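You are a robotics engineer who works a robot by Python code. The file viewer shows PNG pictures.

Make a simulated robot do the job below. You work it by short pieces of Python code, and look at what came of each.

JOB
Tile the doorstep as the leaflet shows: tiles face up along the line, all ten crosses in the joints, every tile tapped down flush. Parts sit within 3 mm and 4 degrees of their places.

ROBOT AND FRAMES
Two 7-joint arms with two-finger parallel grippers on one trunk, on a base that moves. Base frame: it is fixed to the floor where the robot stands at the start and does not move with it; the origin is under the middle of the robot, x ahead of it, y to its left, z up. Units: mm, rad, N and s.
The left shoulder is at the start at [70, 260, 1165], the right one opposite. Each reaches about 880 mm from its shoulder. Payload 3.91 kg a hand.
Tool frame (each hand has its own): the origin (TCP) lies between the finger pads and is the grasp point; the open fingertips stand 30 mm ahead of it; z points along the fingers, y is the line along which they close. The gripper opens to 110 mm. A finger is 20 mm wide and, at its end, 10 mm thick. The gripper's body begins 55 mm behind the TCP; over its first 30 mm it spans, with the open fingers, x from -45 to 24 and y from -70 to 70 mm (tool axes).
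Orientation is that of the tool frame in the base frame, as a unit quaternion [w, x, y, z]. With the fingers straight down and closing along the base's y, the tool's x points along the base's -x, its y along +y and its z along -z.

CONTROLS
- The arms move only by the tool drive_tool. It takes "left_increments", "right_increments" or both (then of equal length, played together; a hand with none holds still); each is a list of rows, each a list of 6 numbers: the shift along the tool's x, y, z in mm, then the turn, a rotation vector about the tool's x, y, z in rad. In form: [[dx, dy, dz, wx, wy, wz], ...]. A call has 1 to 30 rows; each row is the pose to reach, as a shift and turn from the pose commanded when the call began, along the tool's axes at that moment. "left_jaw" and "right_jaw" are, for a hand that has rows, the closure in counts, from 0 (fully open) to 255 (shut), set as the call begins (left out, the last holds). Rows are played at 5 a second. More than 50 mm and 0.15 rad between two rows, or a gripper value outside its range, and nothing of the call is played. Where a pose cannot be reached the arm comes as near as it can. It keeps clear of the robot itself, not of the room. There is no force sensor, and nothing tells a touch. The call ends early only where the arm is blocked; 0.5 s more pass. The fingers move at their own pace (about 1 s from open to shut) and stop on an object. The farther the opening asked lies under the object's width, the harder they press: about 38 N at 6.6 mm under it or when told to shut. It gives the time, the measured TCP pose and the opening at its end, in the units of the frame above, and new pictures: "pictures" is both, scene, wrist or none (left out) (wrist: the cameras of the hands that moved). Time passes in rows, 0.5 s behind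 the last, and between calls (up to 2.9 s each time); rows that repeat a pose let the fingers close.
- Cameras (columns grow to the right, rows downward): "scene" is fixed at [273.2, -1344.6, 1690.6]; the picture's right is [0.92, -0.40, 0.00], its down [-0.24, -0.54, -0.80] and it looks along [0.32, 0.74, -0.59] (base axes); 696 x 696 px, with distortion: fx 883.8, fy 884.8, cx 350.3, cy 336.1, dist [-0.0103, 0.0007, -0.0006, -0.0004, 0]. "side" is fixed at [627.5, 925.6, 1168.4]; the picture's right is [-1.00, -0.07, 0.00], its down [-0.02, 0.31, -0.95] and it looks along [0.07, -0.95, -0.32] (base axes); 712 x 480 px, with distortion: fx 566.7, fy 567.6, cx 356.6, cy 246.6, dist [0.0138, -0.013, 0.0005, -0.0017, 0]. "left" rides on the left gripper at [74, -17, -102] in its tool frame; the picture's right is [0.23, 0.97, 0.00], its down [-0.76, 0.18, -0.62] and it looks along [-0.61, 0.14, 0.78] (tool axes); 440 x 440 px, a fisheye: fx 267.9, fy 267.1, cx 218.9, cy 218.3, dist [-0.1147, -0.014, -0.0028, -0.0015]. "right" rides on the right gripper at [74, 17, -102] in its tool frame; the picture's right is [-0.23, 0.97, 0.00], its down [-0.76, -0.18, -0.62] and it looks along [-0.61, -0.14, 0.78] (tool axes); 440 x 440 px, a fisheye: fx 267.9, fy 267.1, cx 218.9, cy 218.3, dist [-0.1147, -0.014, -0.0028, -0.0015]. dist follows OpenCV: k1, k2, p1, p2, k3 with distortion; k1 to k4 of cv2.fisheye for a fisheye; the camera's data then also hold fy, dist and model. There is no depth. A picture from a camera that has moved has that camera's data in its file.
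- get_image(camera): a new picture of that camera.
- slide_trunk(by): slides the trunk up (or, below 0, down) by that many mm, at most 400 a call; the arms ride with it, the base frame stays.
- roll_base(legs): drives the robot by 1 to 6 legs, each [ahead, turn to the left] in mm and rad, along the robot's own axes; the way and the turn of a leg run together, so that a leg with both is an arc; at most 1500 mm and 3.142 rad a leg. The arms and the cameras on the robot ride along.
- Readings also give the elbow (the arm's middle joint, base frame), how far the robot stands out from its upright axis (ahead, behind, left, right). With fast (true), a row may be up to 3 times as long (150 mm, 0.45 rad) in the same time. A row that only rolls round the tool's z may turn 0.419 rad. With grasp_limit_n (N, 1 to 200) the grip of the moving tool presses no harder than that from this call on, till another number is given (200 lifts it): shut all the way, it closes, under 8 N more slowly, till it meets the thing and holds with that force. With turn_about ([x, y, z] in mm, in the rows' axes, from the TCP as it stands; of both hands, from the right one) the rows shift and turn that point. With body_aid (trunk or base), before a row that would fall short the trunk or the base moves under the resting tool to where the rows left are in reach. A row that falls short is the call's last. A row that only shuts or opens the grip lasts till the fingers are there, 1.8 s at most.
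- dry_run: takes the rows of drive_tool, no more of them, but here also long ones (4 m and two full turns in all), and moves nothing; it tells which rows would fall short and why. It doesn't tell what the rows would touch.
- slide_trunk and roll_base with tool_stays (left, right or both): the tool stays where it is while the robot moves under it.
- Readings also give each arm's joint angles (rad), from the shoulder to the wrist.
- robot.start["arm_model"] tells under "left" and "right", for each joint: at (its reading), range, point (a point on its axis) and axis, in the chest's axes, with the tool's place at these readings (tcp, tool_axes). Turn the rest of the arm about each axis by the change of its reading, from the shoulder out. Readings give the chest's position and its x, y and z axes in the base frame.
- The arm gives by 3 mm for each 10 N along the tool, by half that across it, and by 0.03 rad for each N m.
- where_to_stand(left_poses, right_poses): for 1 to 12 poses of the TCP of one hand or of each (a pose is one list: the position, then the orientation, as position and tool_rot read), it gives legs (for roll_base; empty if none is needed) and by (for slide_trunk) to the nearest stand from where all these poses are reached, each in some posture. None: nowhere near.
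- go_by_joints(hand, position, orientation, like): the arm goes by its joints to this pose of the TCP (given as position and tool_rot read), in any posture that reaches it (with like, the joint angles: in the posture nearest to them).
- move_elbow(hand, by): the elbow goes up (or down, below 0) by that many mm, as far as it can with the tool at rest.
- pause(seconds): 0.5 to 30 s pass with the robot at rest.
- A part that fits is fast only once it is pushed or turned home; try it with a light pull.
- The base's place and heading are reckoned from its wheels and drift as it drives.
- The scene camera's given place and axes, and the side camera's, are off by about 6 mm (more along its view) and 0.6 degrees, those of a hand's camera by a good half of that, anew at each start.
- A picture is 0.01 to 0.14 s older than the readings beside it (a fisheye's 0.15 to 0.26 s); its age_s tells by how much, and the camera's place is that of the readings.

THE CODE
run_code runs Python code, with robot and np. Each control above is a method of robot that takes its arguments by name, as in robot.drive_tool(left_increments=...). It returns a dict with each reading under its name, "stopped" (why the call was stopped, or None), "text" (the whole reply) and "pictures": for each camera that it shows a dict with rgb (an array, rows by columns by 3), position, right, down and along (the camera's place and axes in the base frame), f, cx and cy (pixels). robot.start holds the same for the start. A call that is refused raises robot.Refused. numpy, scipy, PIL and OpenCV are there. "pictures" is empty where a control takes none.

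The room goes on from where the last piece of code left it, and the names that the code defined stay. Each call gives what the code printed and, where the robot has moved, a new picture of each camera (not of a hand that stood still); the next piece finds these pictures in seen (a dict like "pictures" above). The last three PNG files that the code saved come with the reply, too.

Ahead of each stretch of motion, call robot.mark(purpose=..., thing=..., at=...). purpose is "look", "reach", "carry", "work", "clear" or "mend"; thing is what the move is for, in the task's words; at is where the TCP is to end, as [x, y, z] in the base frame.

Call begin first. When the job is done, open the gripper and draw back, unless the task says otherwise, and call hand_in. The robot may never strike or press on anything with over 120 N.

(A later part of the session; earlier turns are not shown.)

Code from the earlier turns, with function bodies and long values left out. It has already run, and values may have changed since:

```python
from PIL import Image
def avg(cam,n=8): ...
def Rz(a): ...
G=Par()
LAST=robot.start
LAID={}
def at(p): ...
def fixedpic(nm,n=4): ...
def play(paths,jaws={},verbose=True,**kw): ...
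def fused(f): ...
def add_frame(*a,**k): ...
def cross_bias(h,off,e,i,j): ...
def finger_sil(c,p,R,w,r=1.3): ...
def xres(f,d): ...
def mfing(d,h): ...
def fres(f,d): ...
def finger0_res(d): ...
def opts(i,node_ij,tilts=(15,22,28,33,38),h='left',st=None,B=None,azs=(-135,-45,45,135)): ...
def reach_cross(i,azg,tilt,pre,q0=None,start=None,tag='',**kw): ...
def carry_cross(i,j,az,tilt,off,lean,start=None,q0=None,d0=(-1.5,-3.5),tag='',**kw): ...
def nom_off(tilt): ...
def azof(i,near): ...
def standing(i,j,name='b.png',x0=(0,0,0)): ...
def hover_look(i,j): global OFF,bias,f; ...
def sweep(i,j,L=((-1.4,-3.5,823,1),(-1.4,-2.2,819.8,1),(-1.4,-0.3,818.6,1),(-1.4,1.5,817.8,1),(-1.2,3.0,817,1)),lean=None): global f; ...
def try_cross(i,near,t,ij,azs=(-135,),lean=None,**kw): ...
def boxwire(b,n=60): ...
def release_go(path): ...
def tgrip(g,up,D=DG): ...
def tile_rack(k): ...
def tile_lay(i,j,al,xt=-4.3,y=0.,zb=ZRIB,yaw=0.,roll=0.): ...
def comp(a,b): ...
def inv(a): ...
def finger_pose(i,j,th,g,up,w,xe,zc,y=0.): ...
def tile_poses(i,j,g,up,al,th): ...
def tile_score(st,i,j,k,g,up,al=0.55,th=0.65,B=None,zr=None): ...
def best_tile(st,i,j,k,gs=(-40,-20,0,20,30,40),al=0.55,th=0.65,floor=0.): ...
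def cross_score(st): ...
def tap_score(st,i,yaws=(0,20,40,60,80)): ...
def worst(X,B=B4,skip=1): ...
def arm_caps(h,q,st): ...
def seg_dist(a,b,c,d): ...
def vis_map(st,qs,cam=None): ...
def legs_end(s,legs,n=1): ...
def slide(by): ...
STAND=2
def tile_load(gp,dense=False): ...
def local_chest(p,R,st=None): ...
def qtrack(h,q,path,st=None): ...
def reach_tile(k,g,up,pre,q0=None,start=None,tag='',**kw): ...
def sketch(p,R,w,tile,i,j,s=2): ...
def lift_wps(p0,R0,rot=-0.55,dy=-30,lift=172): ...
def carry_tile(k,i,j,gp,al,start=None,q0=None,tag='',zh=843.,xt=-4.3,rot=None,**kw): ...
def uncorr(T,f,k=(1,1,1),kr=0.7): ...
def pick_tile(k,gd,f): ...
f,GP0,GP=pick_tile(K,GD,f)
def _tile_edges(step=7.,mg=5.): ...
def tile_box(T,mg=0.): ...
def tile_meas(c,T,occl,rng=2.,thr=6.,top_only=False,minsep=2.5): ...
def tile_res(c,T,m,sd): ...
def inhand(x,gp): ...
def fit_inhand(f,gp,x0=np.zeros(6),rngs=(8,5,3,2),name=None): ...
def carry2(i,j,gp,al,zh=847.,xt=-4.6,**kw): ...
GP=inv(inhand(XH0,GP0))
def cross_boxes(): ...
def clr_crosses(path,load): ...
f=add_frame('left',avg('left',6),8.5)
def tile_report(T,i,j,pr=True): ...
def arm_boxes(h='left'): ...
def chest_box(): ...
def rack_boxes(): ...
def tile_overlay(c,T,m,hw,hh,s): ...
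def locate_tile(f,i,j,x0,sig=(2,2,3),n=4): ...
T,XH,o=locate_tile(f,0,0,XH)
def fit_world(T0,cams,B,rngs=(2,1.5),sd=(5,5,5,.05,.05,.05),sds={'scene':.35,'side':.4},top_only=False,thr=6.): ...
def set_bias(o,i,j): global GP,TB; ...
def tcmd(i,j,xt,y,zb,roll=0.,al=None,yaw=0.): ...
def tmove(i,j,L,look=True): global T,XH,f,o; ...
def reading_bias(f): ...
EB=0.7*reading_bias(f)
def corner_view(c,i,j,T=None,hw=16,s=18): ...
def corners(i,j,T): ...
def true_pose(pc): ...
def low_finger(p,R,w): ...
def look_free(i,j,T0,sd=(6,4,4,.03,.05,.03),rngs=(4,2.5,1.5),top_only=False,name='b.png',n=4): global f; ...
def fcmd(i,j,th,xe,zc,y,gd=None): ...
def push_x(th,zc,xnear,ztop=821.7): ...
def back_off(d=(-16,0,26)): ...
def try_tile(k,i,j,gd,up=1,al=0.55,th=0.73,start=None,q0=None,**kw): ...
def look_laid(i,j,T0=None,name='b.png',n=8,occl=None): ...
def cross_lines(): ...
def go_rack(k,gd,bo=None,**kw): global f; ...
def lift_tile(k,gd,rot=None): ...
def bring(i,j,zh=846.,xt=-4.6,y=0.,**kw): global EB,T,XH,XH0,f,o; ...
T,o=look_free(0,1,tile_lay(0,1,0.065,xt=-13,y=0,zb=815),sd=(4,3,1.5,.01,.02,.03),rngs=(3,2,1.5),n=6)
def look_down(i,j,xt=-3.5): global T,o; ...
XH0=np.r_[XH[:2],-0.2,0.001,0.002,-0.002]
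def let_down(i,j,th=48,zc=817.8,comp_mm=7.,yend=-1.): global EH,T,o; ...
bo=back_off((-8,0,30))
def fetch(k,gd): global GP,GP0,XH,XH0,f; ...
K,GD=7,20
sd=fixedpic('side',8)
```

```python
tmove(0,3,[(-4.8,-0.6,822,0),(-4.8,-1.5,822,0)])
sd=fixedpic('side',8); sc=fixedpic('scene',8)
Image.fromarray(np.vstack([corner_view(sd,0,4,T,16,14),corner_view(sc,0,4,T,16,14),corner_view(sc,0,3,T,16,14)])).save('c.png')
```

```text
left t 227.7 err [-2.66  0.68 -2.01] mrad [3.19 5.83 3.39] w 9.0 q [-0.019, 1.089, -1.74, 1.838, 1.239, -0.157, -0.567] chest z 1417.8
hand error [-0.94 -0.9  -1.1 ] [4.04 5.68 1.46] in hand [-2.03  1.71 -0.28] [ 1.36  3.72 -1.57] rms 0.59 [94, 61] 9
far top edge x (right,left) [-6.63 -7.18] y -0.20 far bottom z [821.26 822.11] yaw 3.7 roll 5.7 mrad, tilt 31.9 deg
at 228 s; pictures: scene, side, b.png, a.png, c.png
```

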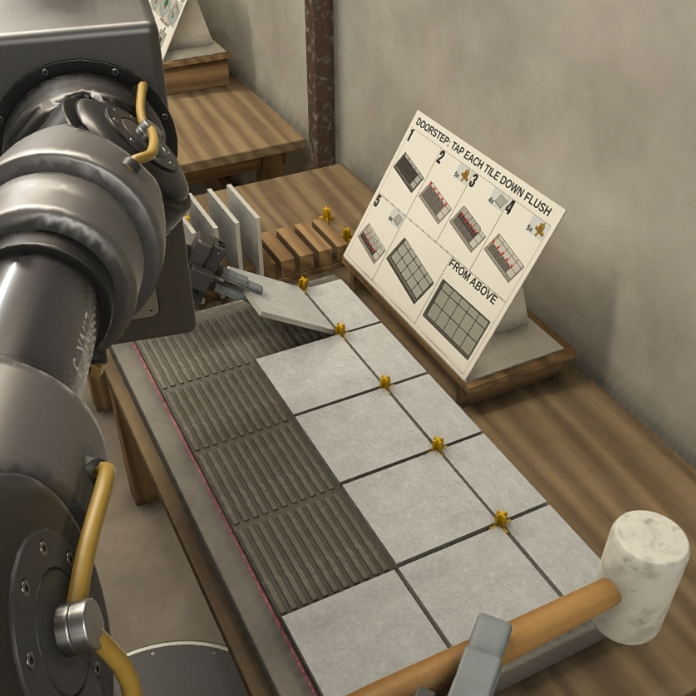

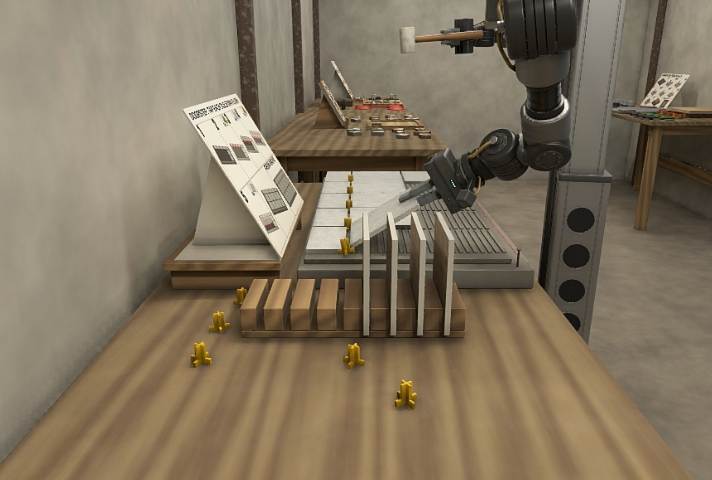

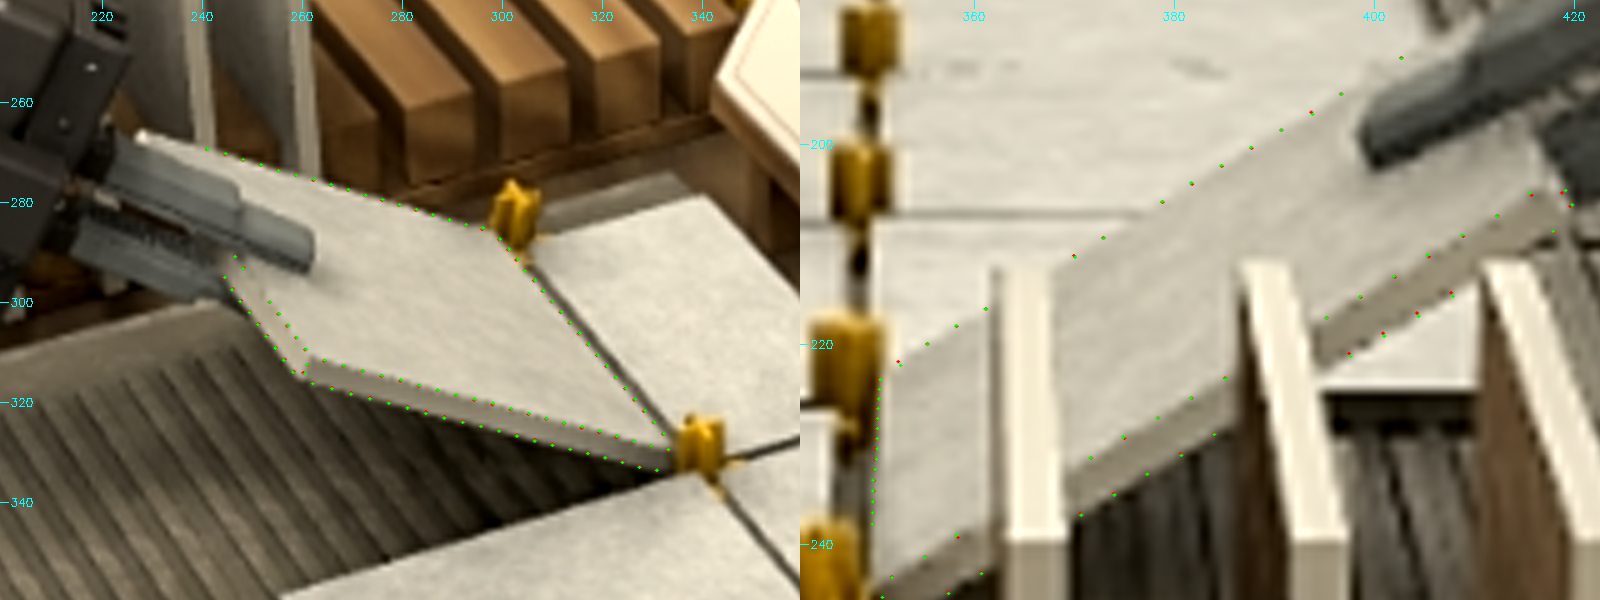

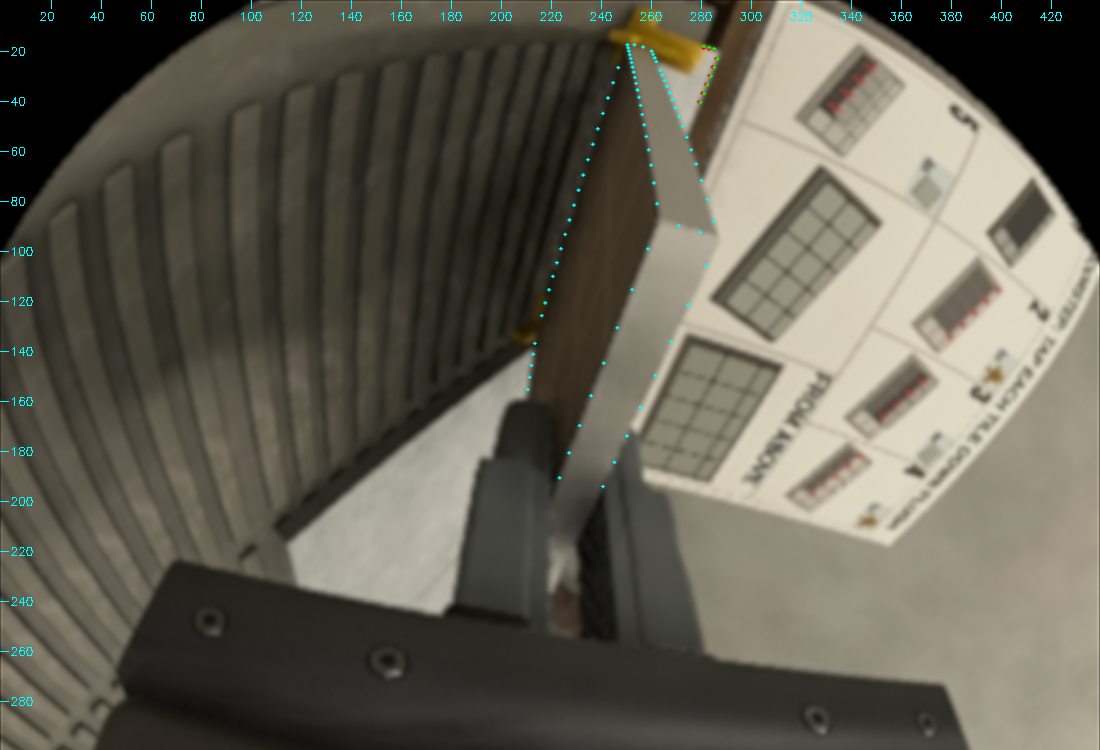

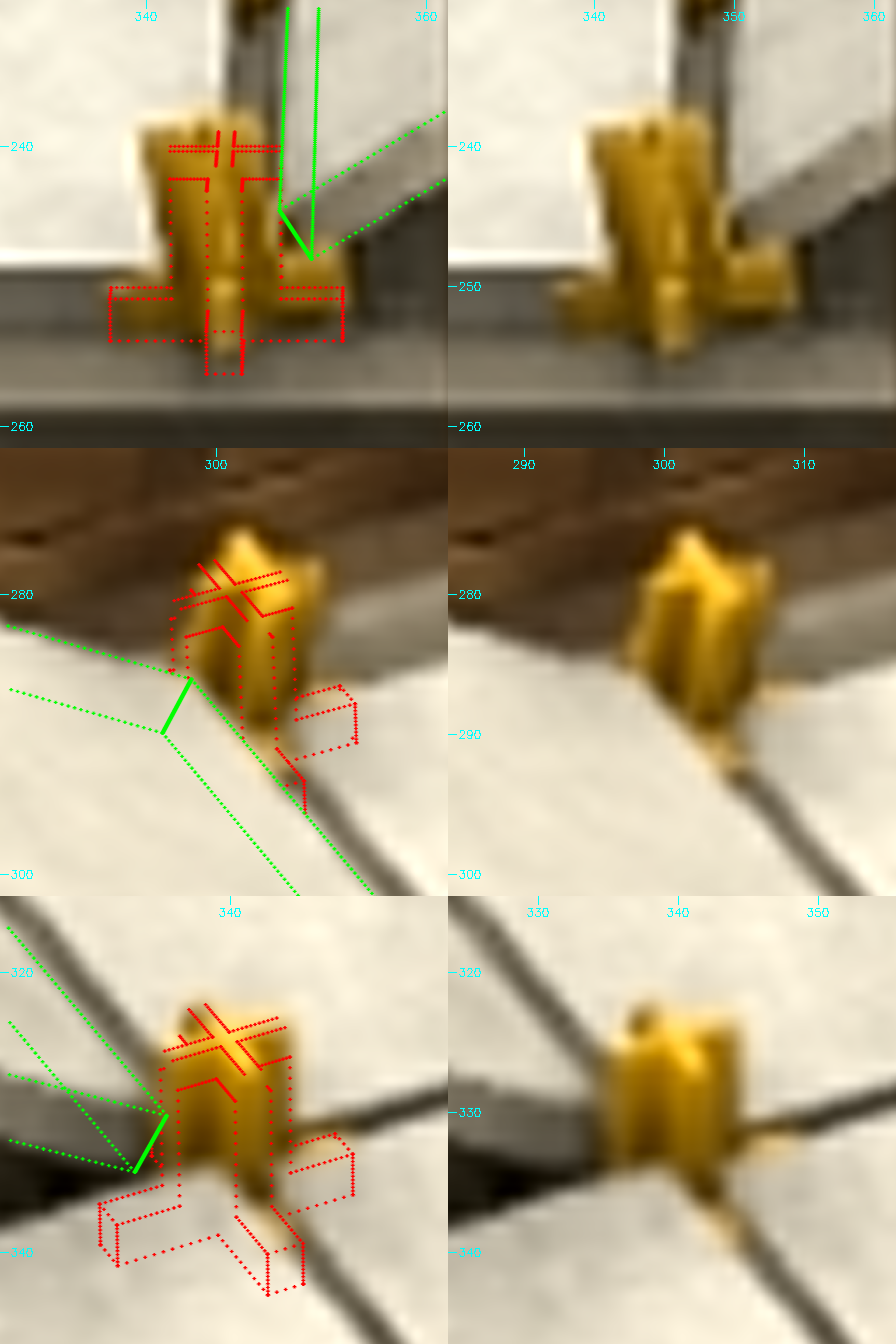

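```python
_mark=robot.mark
path=[tcmd(0,3,*l) for l in [(-7,-1.3,822.3,0),(-9,-1.1,822.5,0)]]; robot.mark(purpose='mend',thing='cross',at=at(path[-1][0])); r=play({'left':path})
def relook(i,j):
    global f,T,XH,o
    f=add_frame('left',avg('left',4),8.5); a,b,c_,d_=fused(f); Rs_=Rz(G.v['st%d'%STAND][2]); m=np.r_[Rs_@(a+b)/2,Rs_@(c_+d_)/2]+EB; G.add(f['key'],m,[1,1,1,.003,.003,.003]); T,XH,o=locate_tile(f,i,j,XH)
relook(0,3)
sd=fixedpic('side',8); sc=fixedpic('scene',8)
Image.fromarray(np.vstack([corner_view(sd,0,4,T,16,14),corner_view(sc,0,4,T,16,14),corner_view(sc,0,3,T,16,14)])).save('c.png')
```

```text
left t 228.5 err [-3.16 -0.39 -1.61] mrad [1.37 4.86 0.72] w 9.0 q [-0.028, 1.089, -1.742, 1.834, 1.246, -0.148, -0.567] chest z 1417.8
hand error [-0.4  -0.44 -1.85] [4.01 4.08 0.96] in hand [-1.79  1.63 -0.26] [ 1.93  5.21 -1.55] rms 0.56 [96, 61] 10
far top edge x (right,left) [-10.09 -10.52] y 0.47 far bottom z [820.91 821.82] yaw 2.9 roll 6.1 mrad, tilt 31.9 deg
at 228 s; pictures: scene, left, side, b.png, a.png, c.png
```

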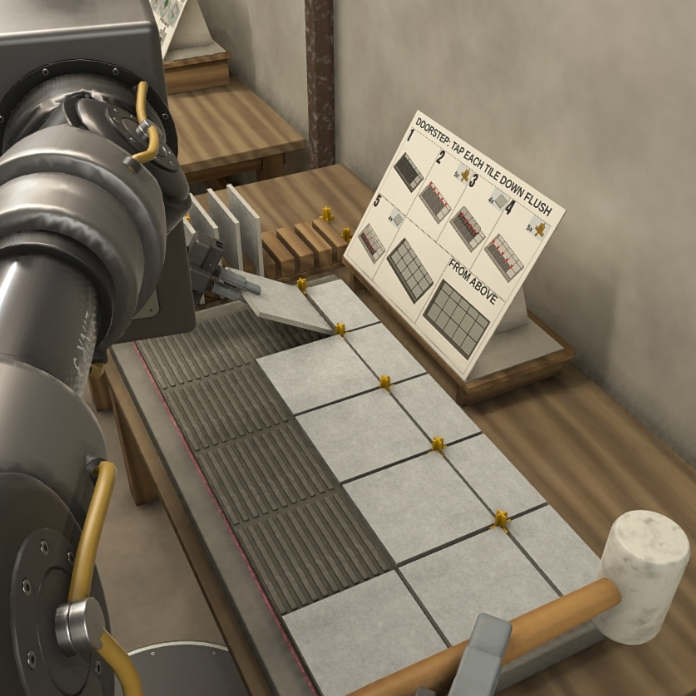

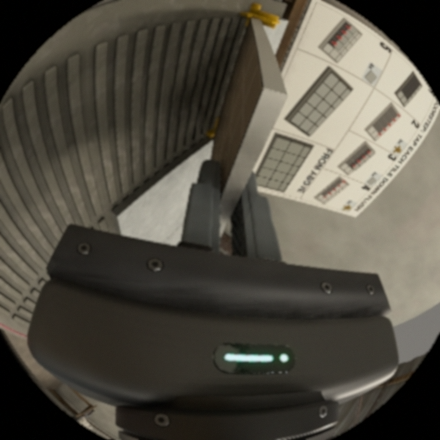

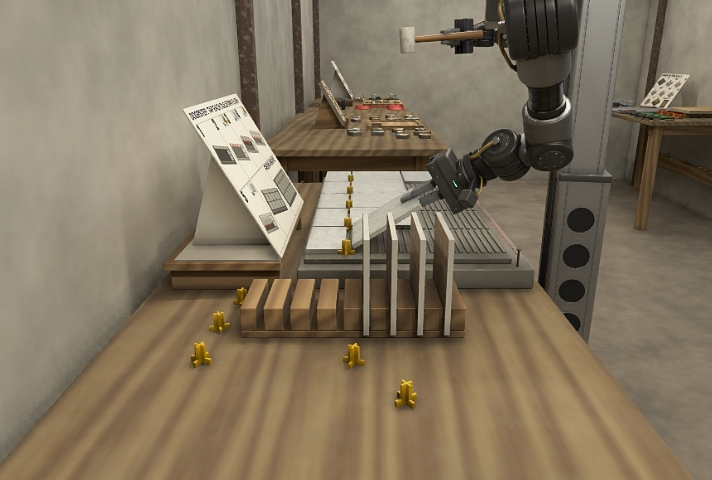

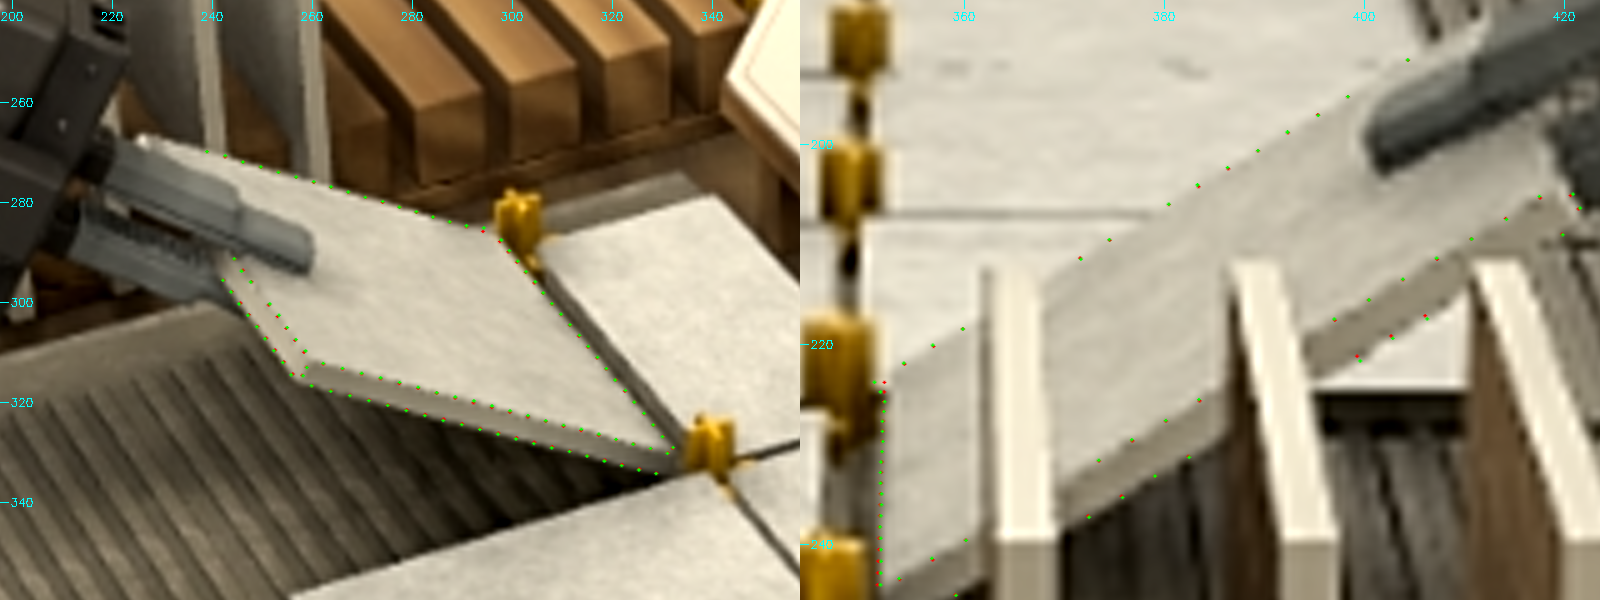

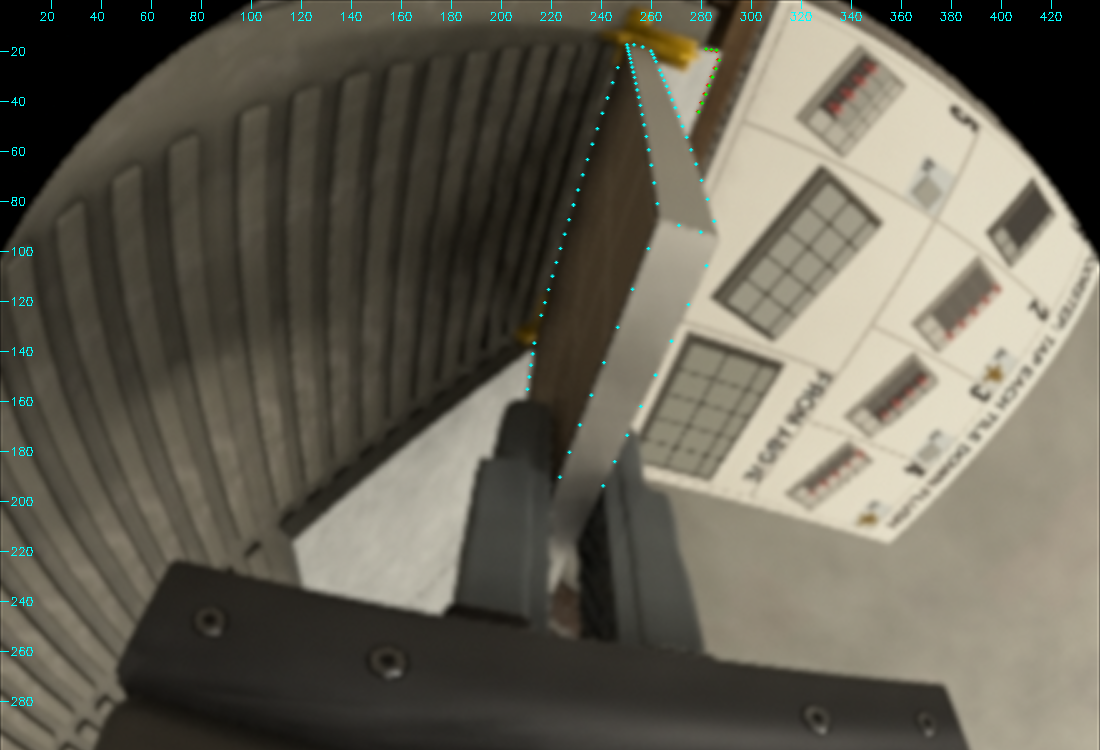

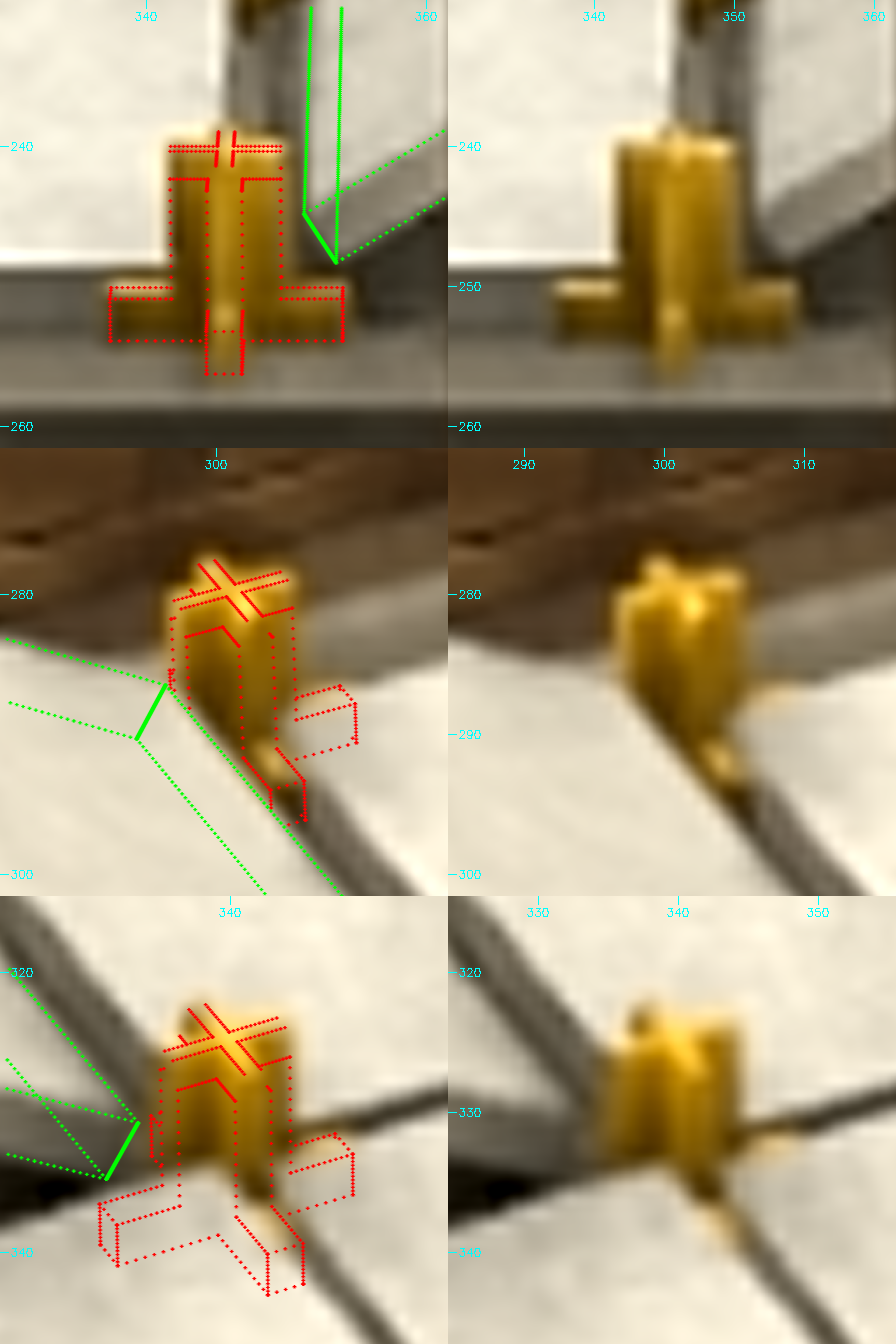

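```python
set_bias(o,0,3)
tmove(0,3,[(-8,0.45,821,0),(-5.5,0.45,820.6,0),(-3.8,0.45,820.3,0)])
sd=fixedpic('side',8); sc=fixedpic('scene',8)
Image.fromarray(np.vstack([corner_view(sd,0,4,T,16,14),corner_view(sc,0,4,T,16,14),corner_view(sc,0,3,T,16,14)])).save('c.png')
```

```text
{'xt': -1.1724, 'y': 0.8954, 'zb': -2.6043, 'yaw': -0.0, 'roll': 0.0048}
left t 229.3 err [-5.24 -0.53 -0.96] mrad [ 1.34  6.15 11.68] w 9.0 q [-0.023, 1.089, -1.735, 1.827, 1.237, -0.154, -0.552] chest z 1418.1
hand error [-3.43 -0.72 -1.12] [1.85 5.47 9.46] in hand [-1.95  1.7  -0.32] [ 1.77  5.27 -1.33] rms 0.58 [91, 58] 9
far top edge x (right,left) [-6.41 -7.73] y 1.40 far bottom z [820.96 820.65] yaw 8.8 roll -2.1 mrad, tilt 32.0 deg
at 229 s; pictures: scene, left, side, b.png, a.png, c.png
```

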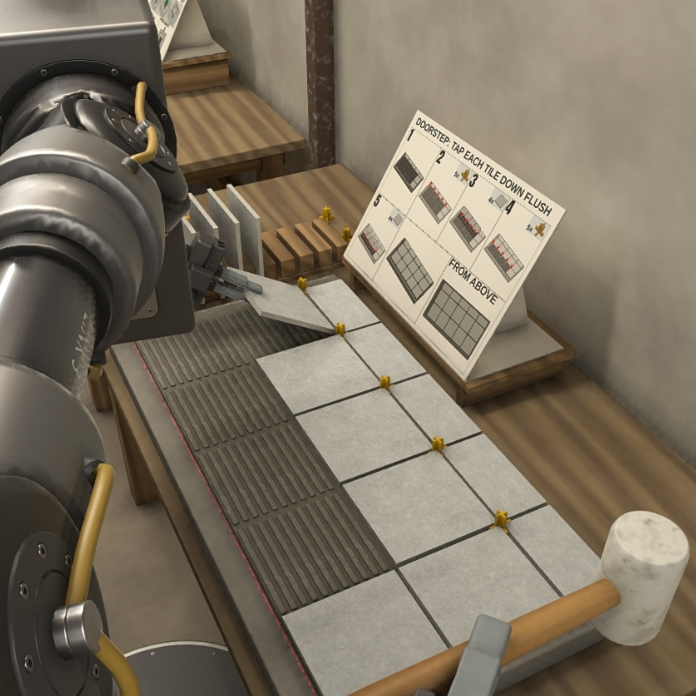

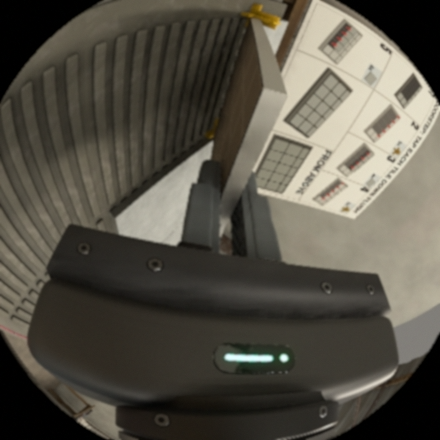

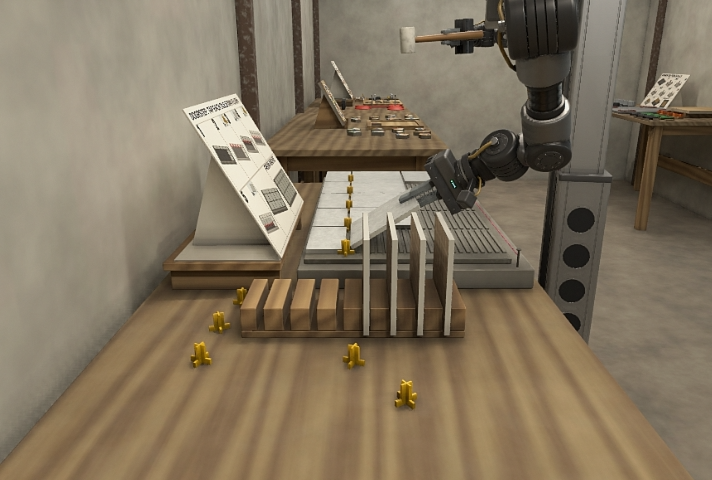

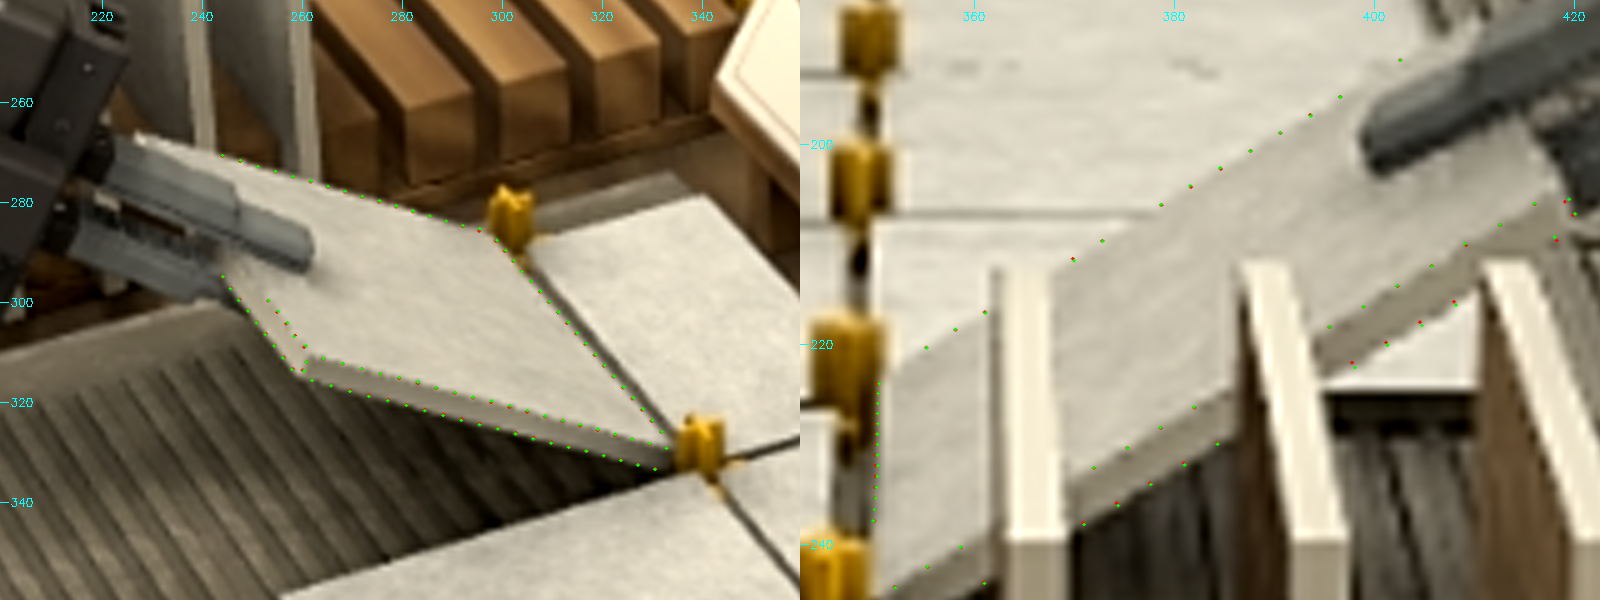

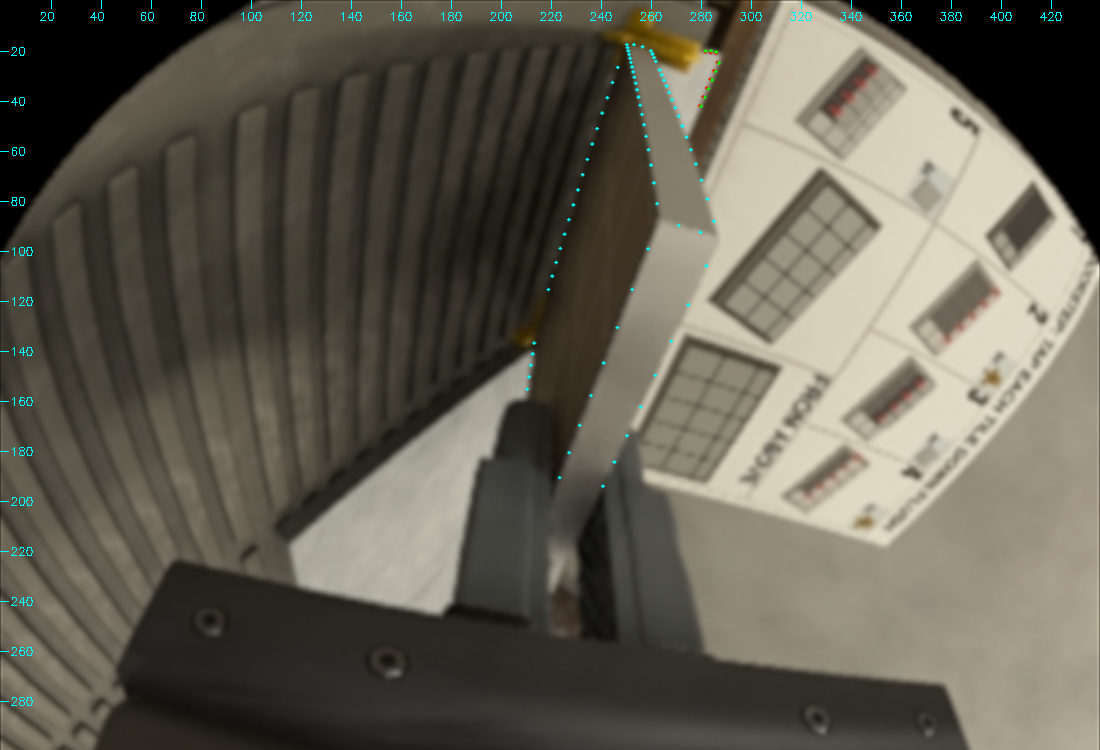

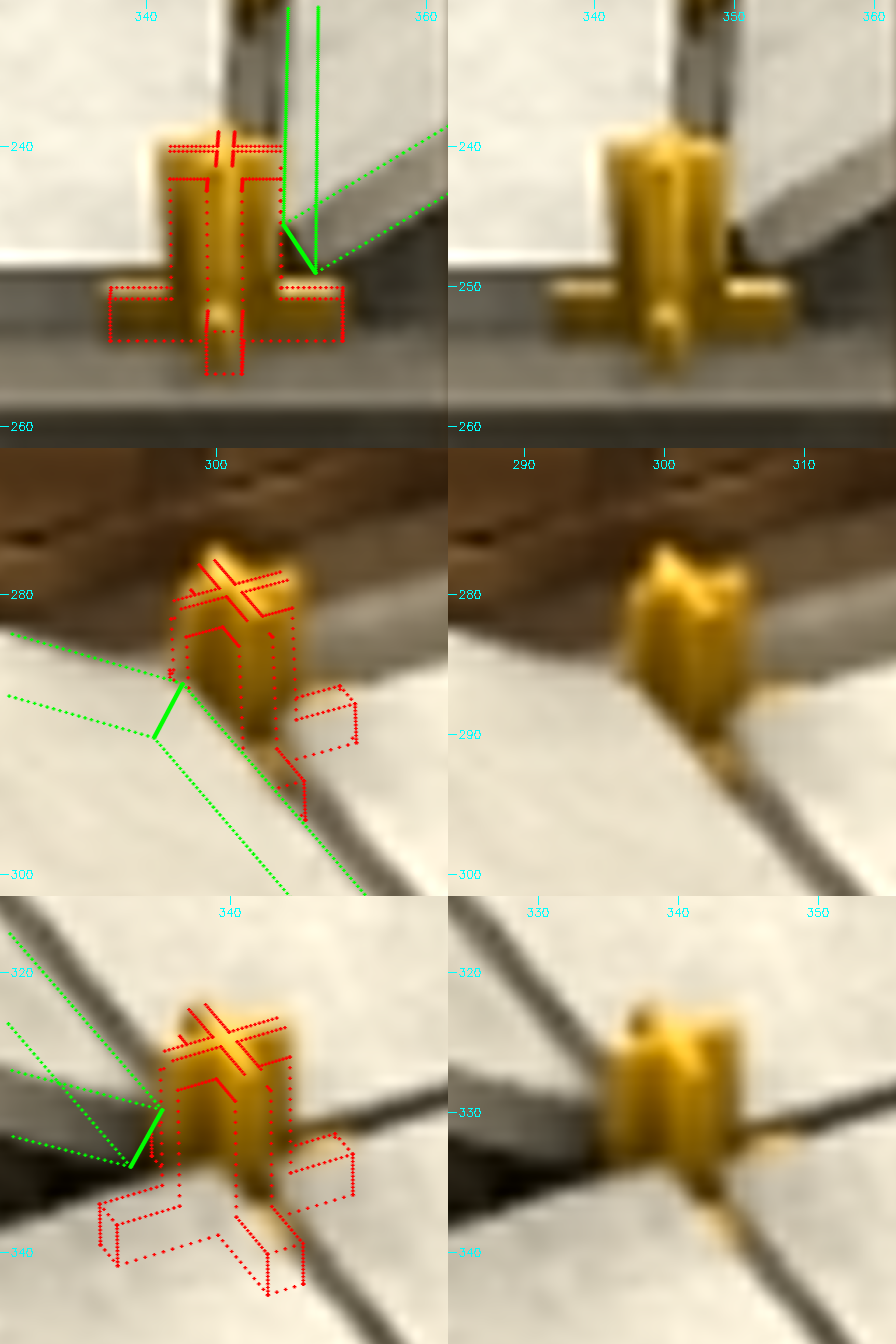

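```python
def cviews(i,j,T):
    sd=fixedpic('side',8); sc=fixedpic('scene',8)
    Image.fromarray(np.vstack([corner_view(sd,i,j+1,T,16,14),corner_view(sc,i,j+1,T,16,14),corner_view(sc,i,j,T,16,14)])).save('c.png')
tmove(0,3,[(-7.0,0.1,820.5,0,None,0.012),(-7.0,-0.7,820.5,0,None,0.012),(-4.5,-1.1,820.3,0,None,0.004),(-2.2,-1.1,820.2,0,None,-0.005)]); cviews(0,3,T)
```

```text
left t 230.5 err [-2.12  1.06 -1.56] mrad [ 1.91 -0.27  4.27] w 9.0 q [-0.017, 1.091, -1.733, 1.826, 1.229, -0.145, -0.553] chest z 1417.1
hand error [-0.76 -0.15 -1.28] [3.13 1.48 6.71] in hand [-2.04  1.41 -0.29] [ 2.22  2.37 -5.9 ] rms 0.78 [89, 56] 9
far top edge x (right,left) [-2.56 -2.09] y -0.93 far bottom z [821.67 821.2 ] yaw -3.1 roll -3.1 mrad, tilt 31.6 deg
at 230 s; pictures: scene, left, side, b.png, a.png, c.png
```

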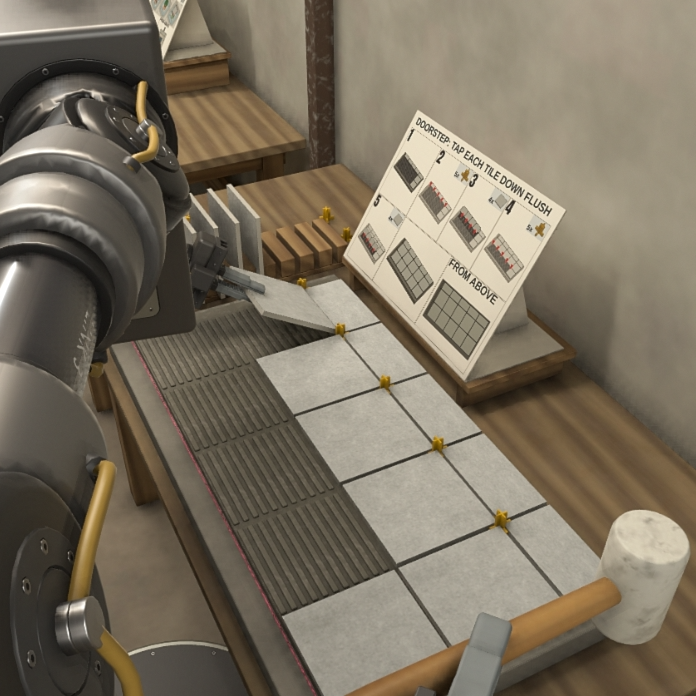

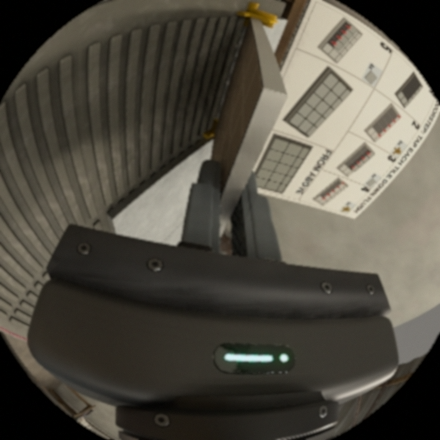

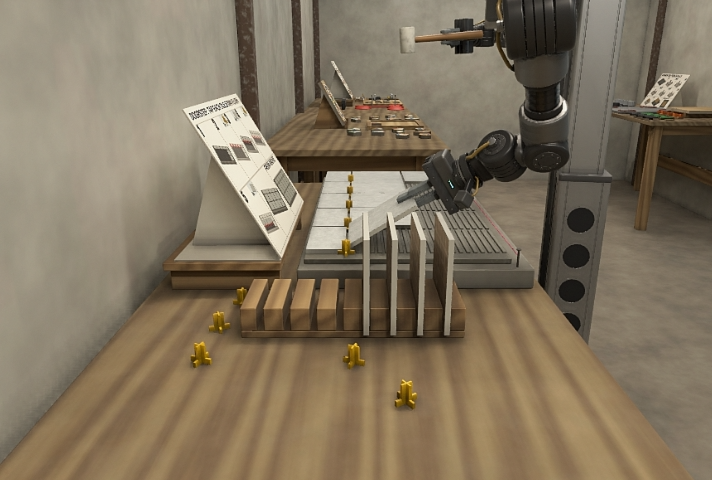

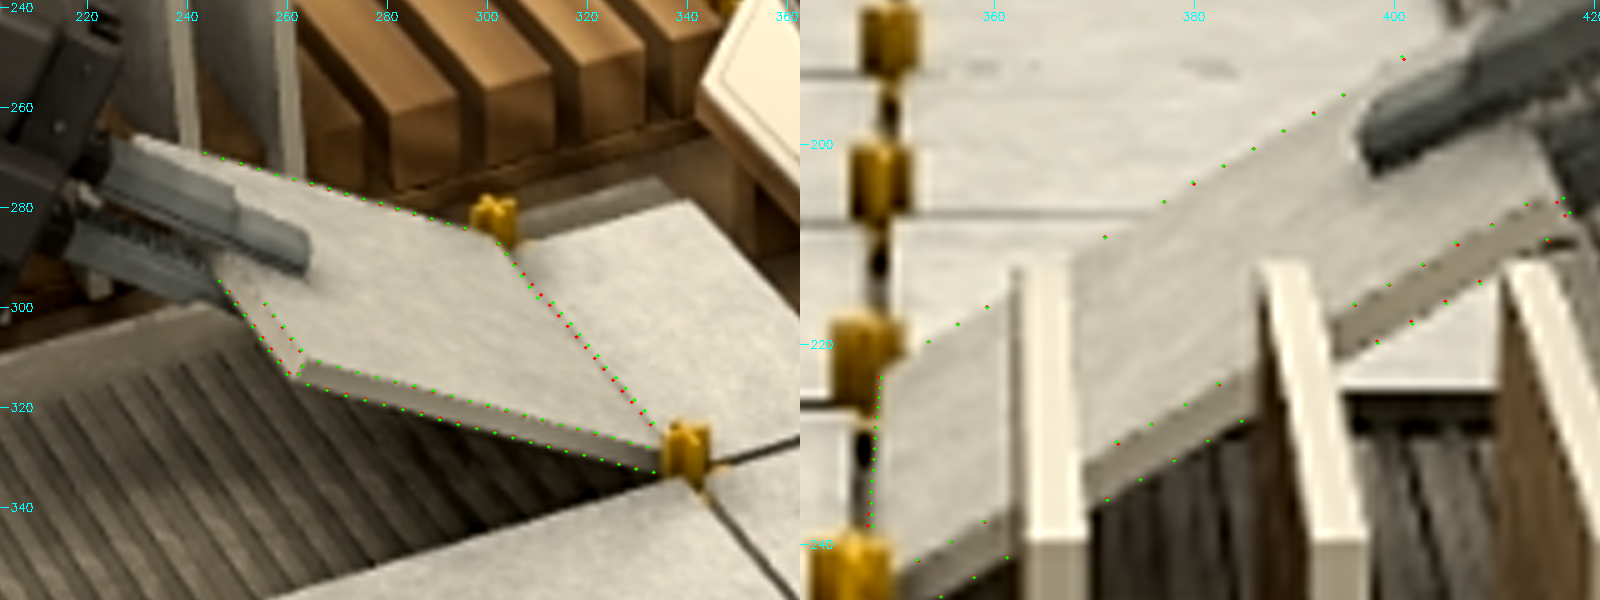

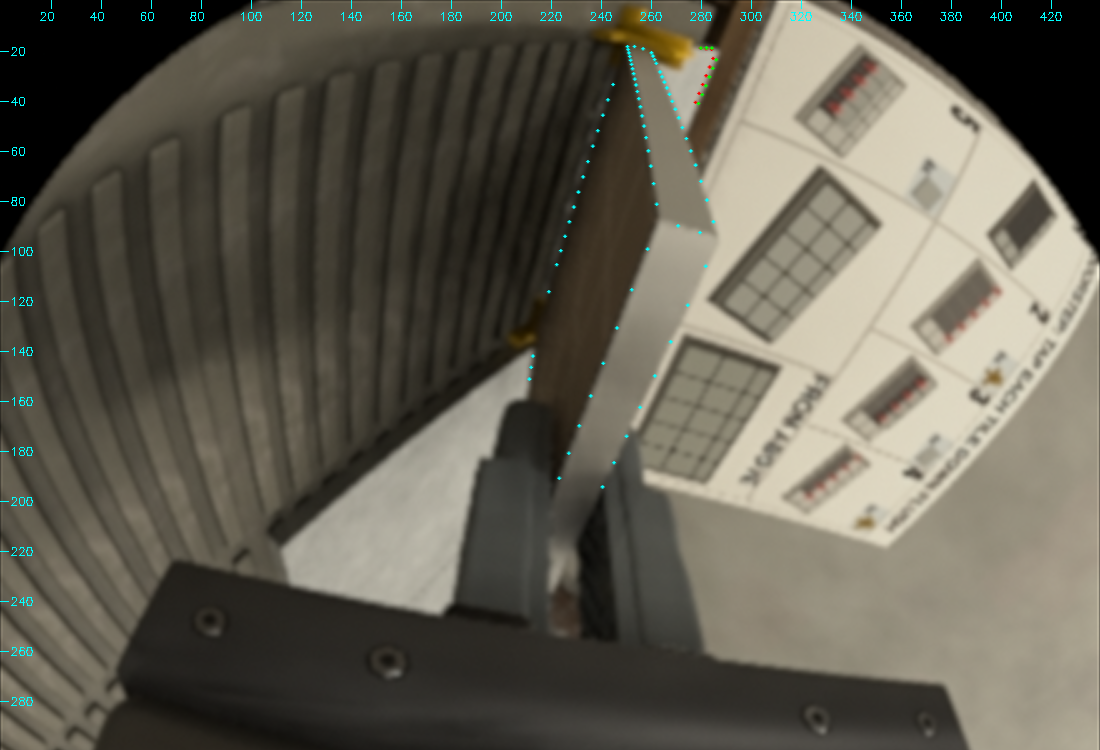

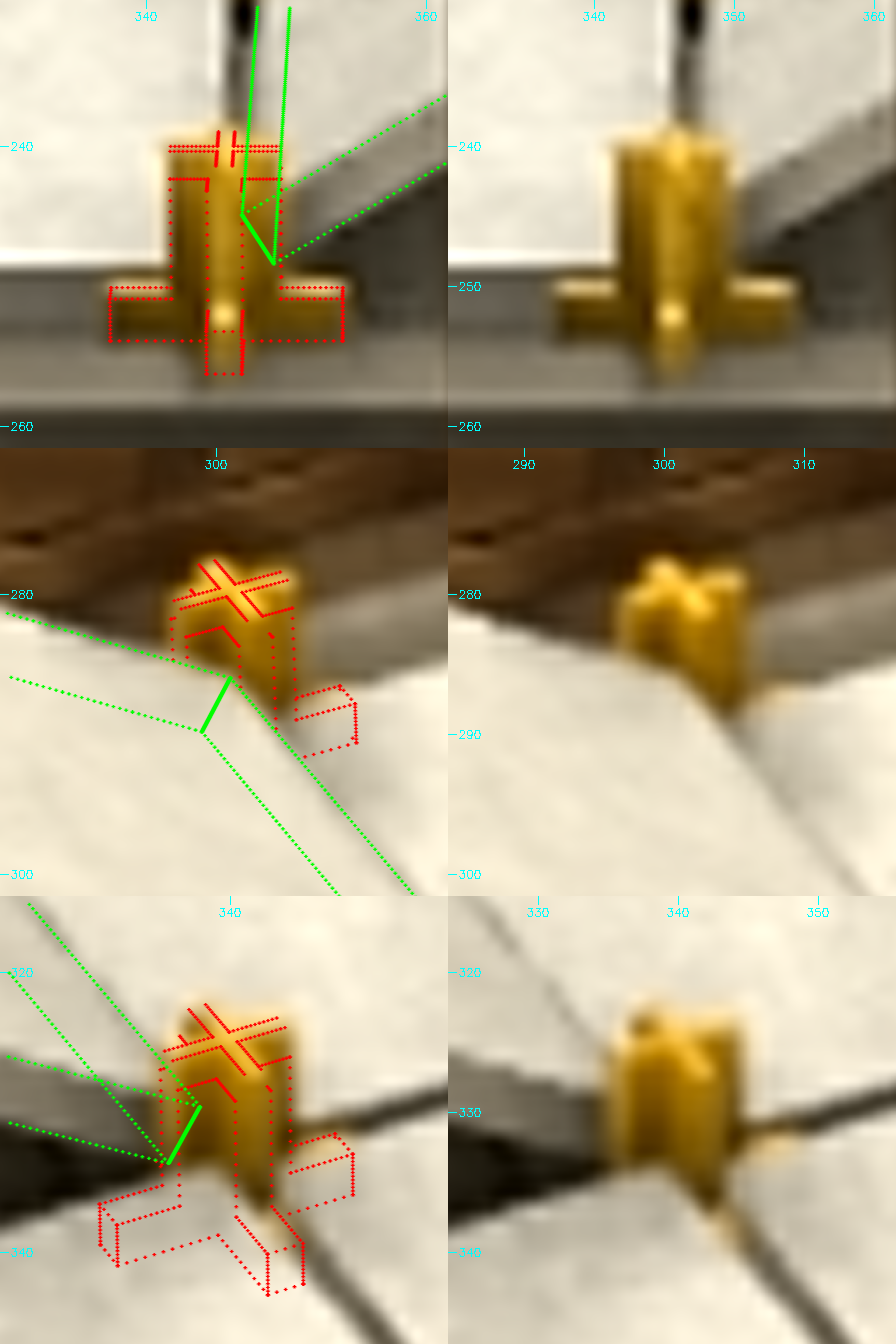

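```python
tmove(0,3,[(-2.9,-0.8,818.5,0,None,-0.003),(-3.1,-0.6,815.5,0,None,-0.002),(-3.1,-0.5,813.0,0,None,-0.002)]); cviews(0,3,T)
```

```text
left t 231.5 err [-2.74  1.32  0.74] mrad [ 6.42 -4.48  2.63] w 9.0 q [-0.021, 1.075, -1.728, 1.794, 1.23, -0.14, -0.543] chest z 1417.1
hand error [-0.76 -0.63 -0.61] [ 7.45 -4.83  0.56] in hand [-1.95  1.54 -0.19] [ 0.02  3.69 -3.49] rms 0.59 [92, 53] 10
far top edge x (right,left) [-2.98 -2.52] y -0.84 far bottom z [815.57 815.6 ] yaw -3.1 roll 0.2 mrad, tilt 31.3 deg
at 232 s; pictures: scene, left, side, b.png, a.png, c.png
```

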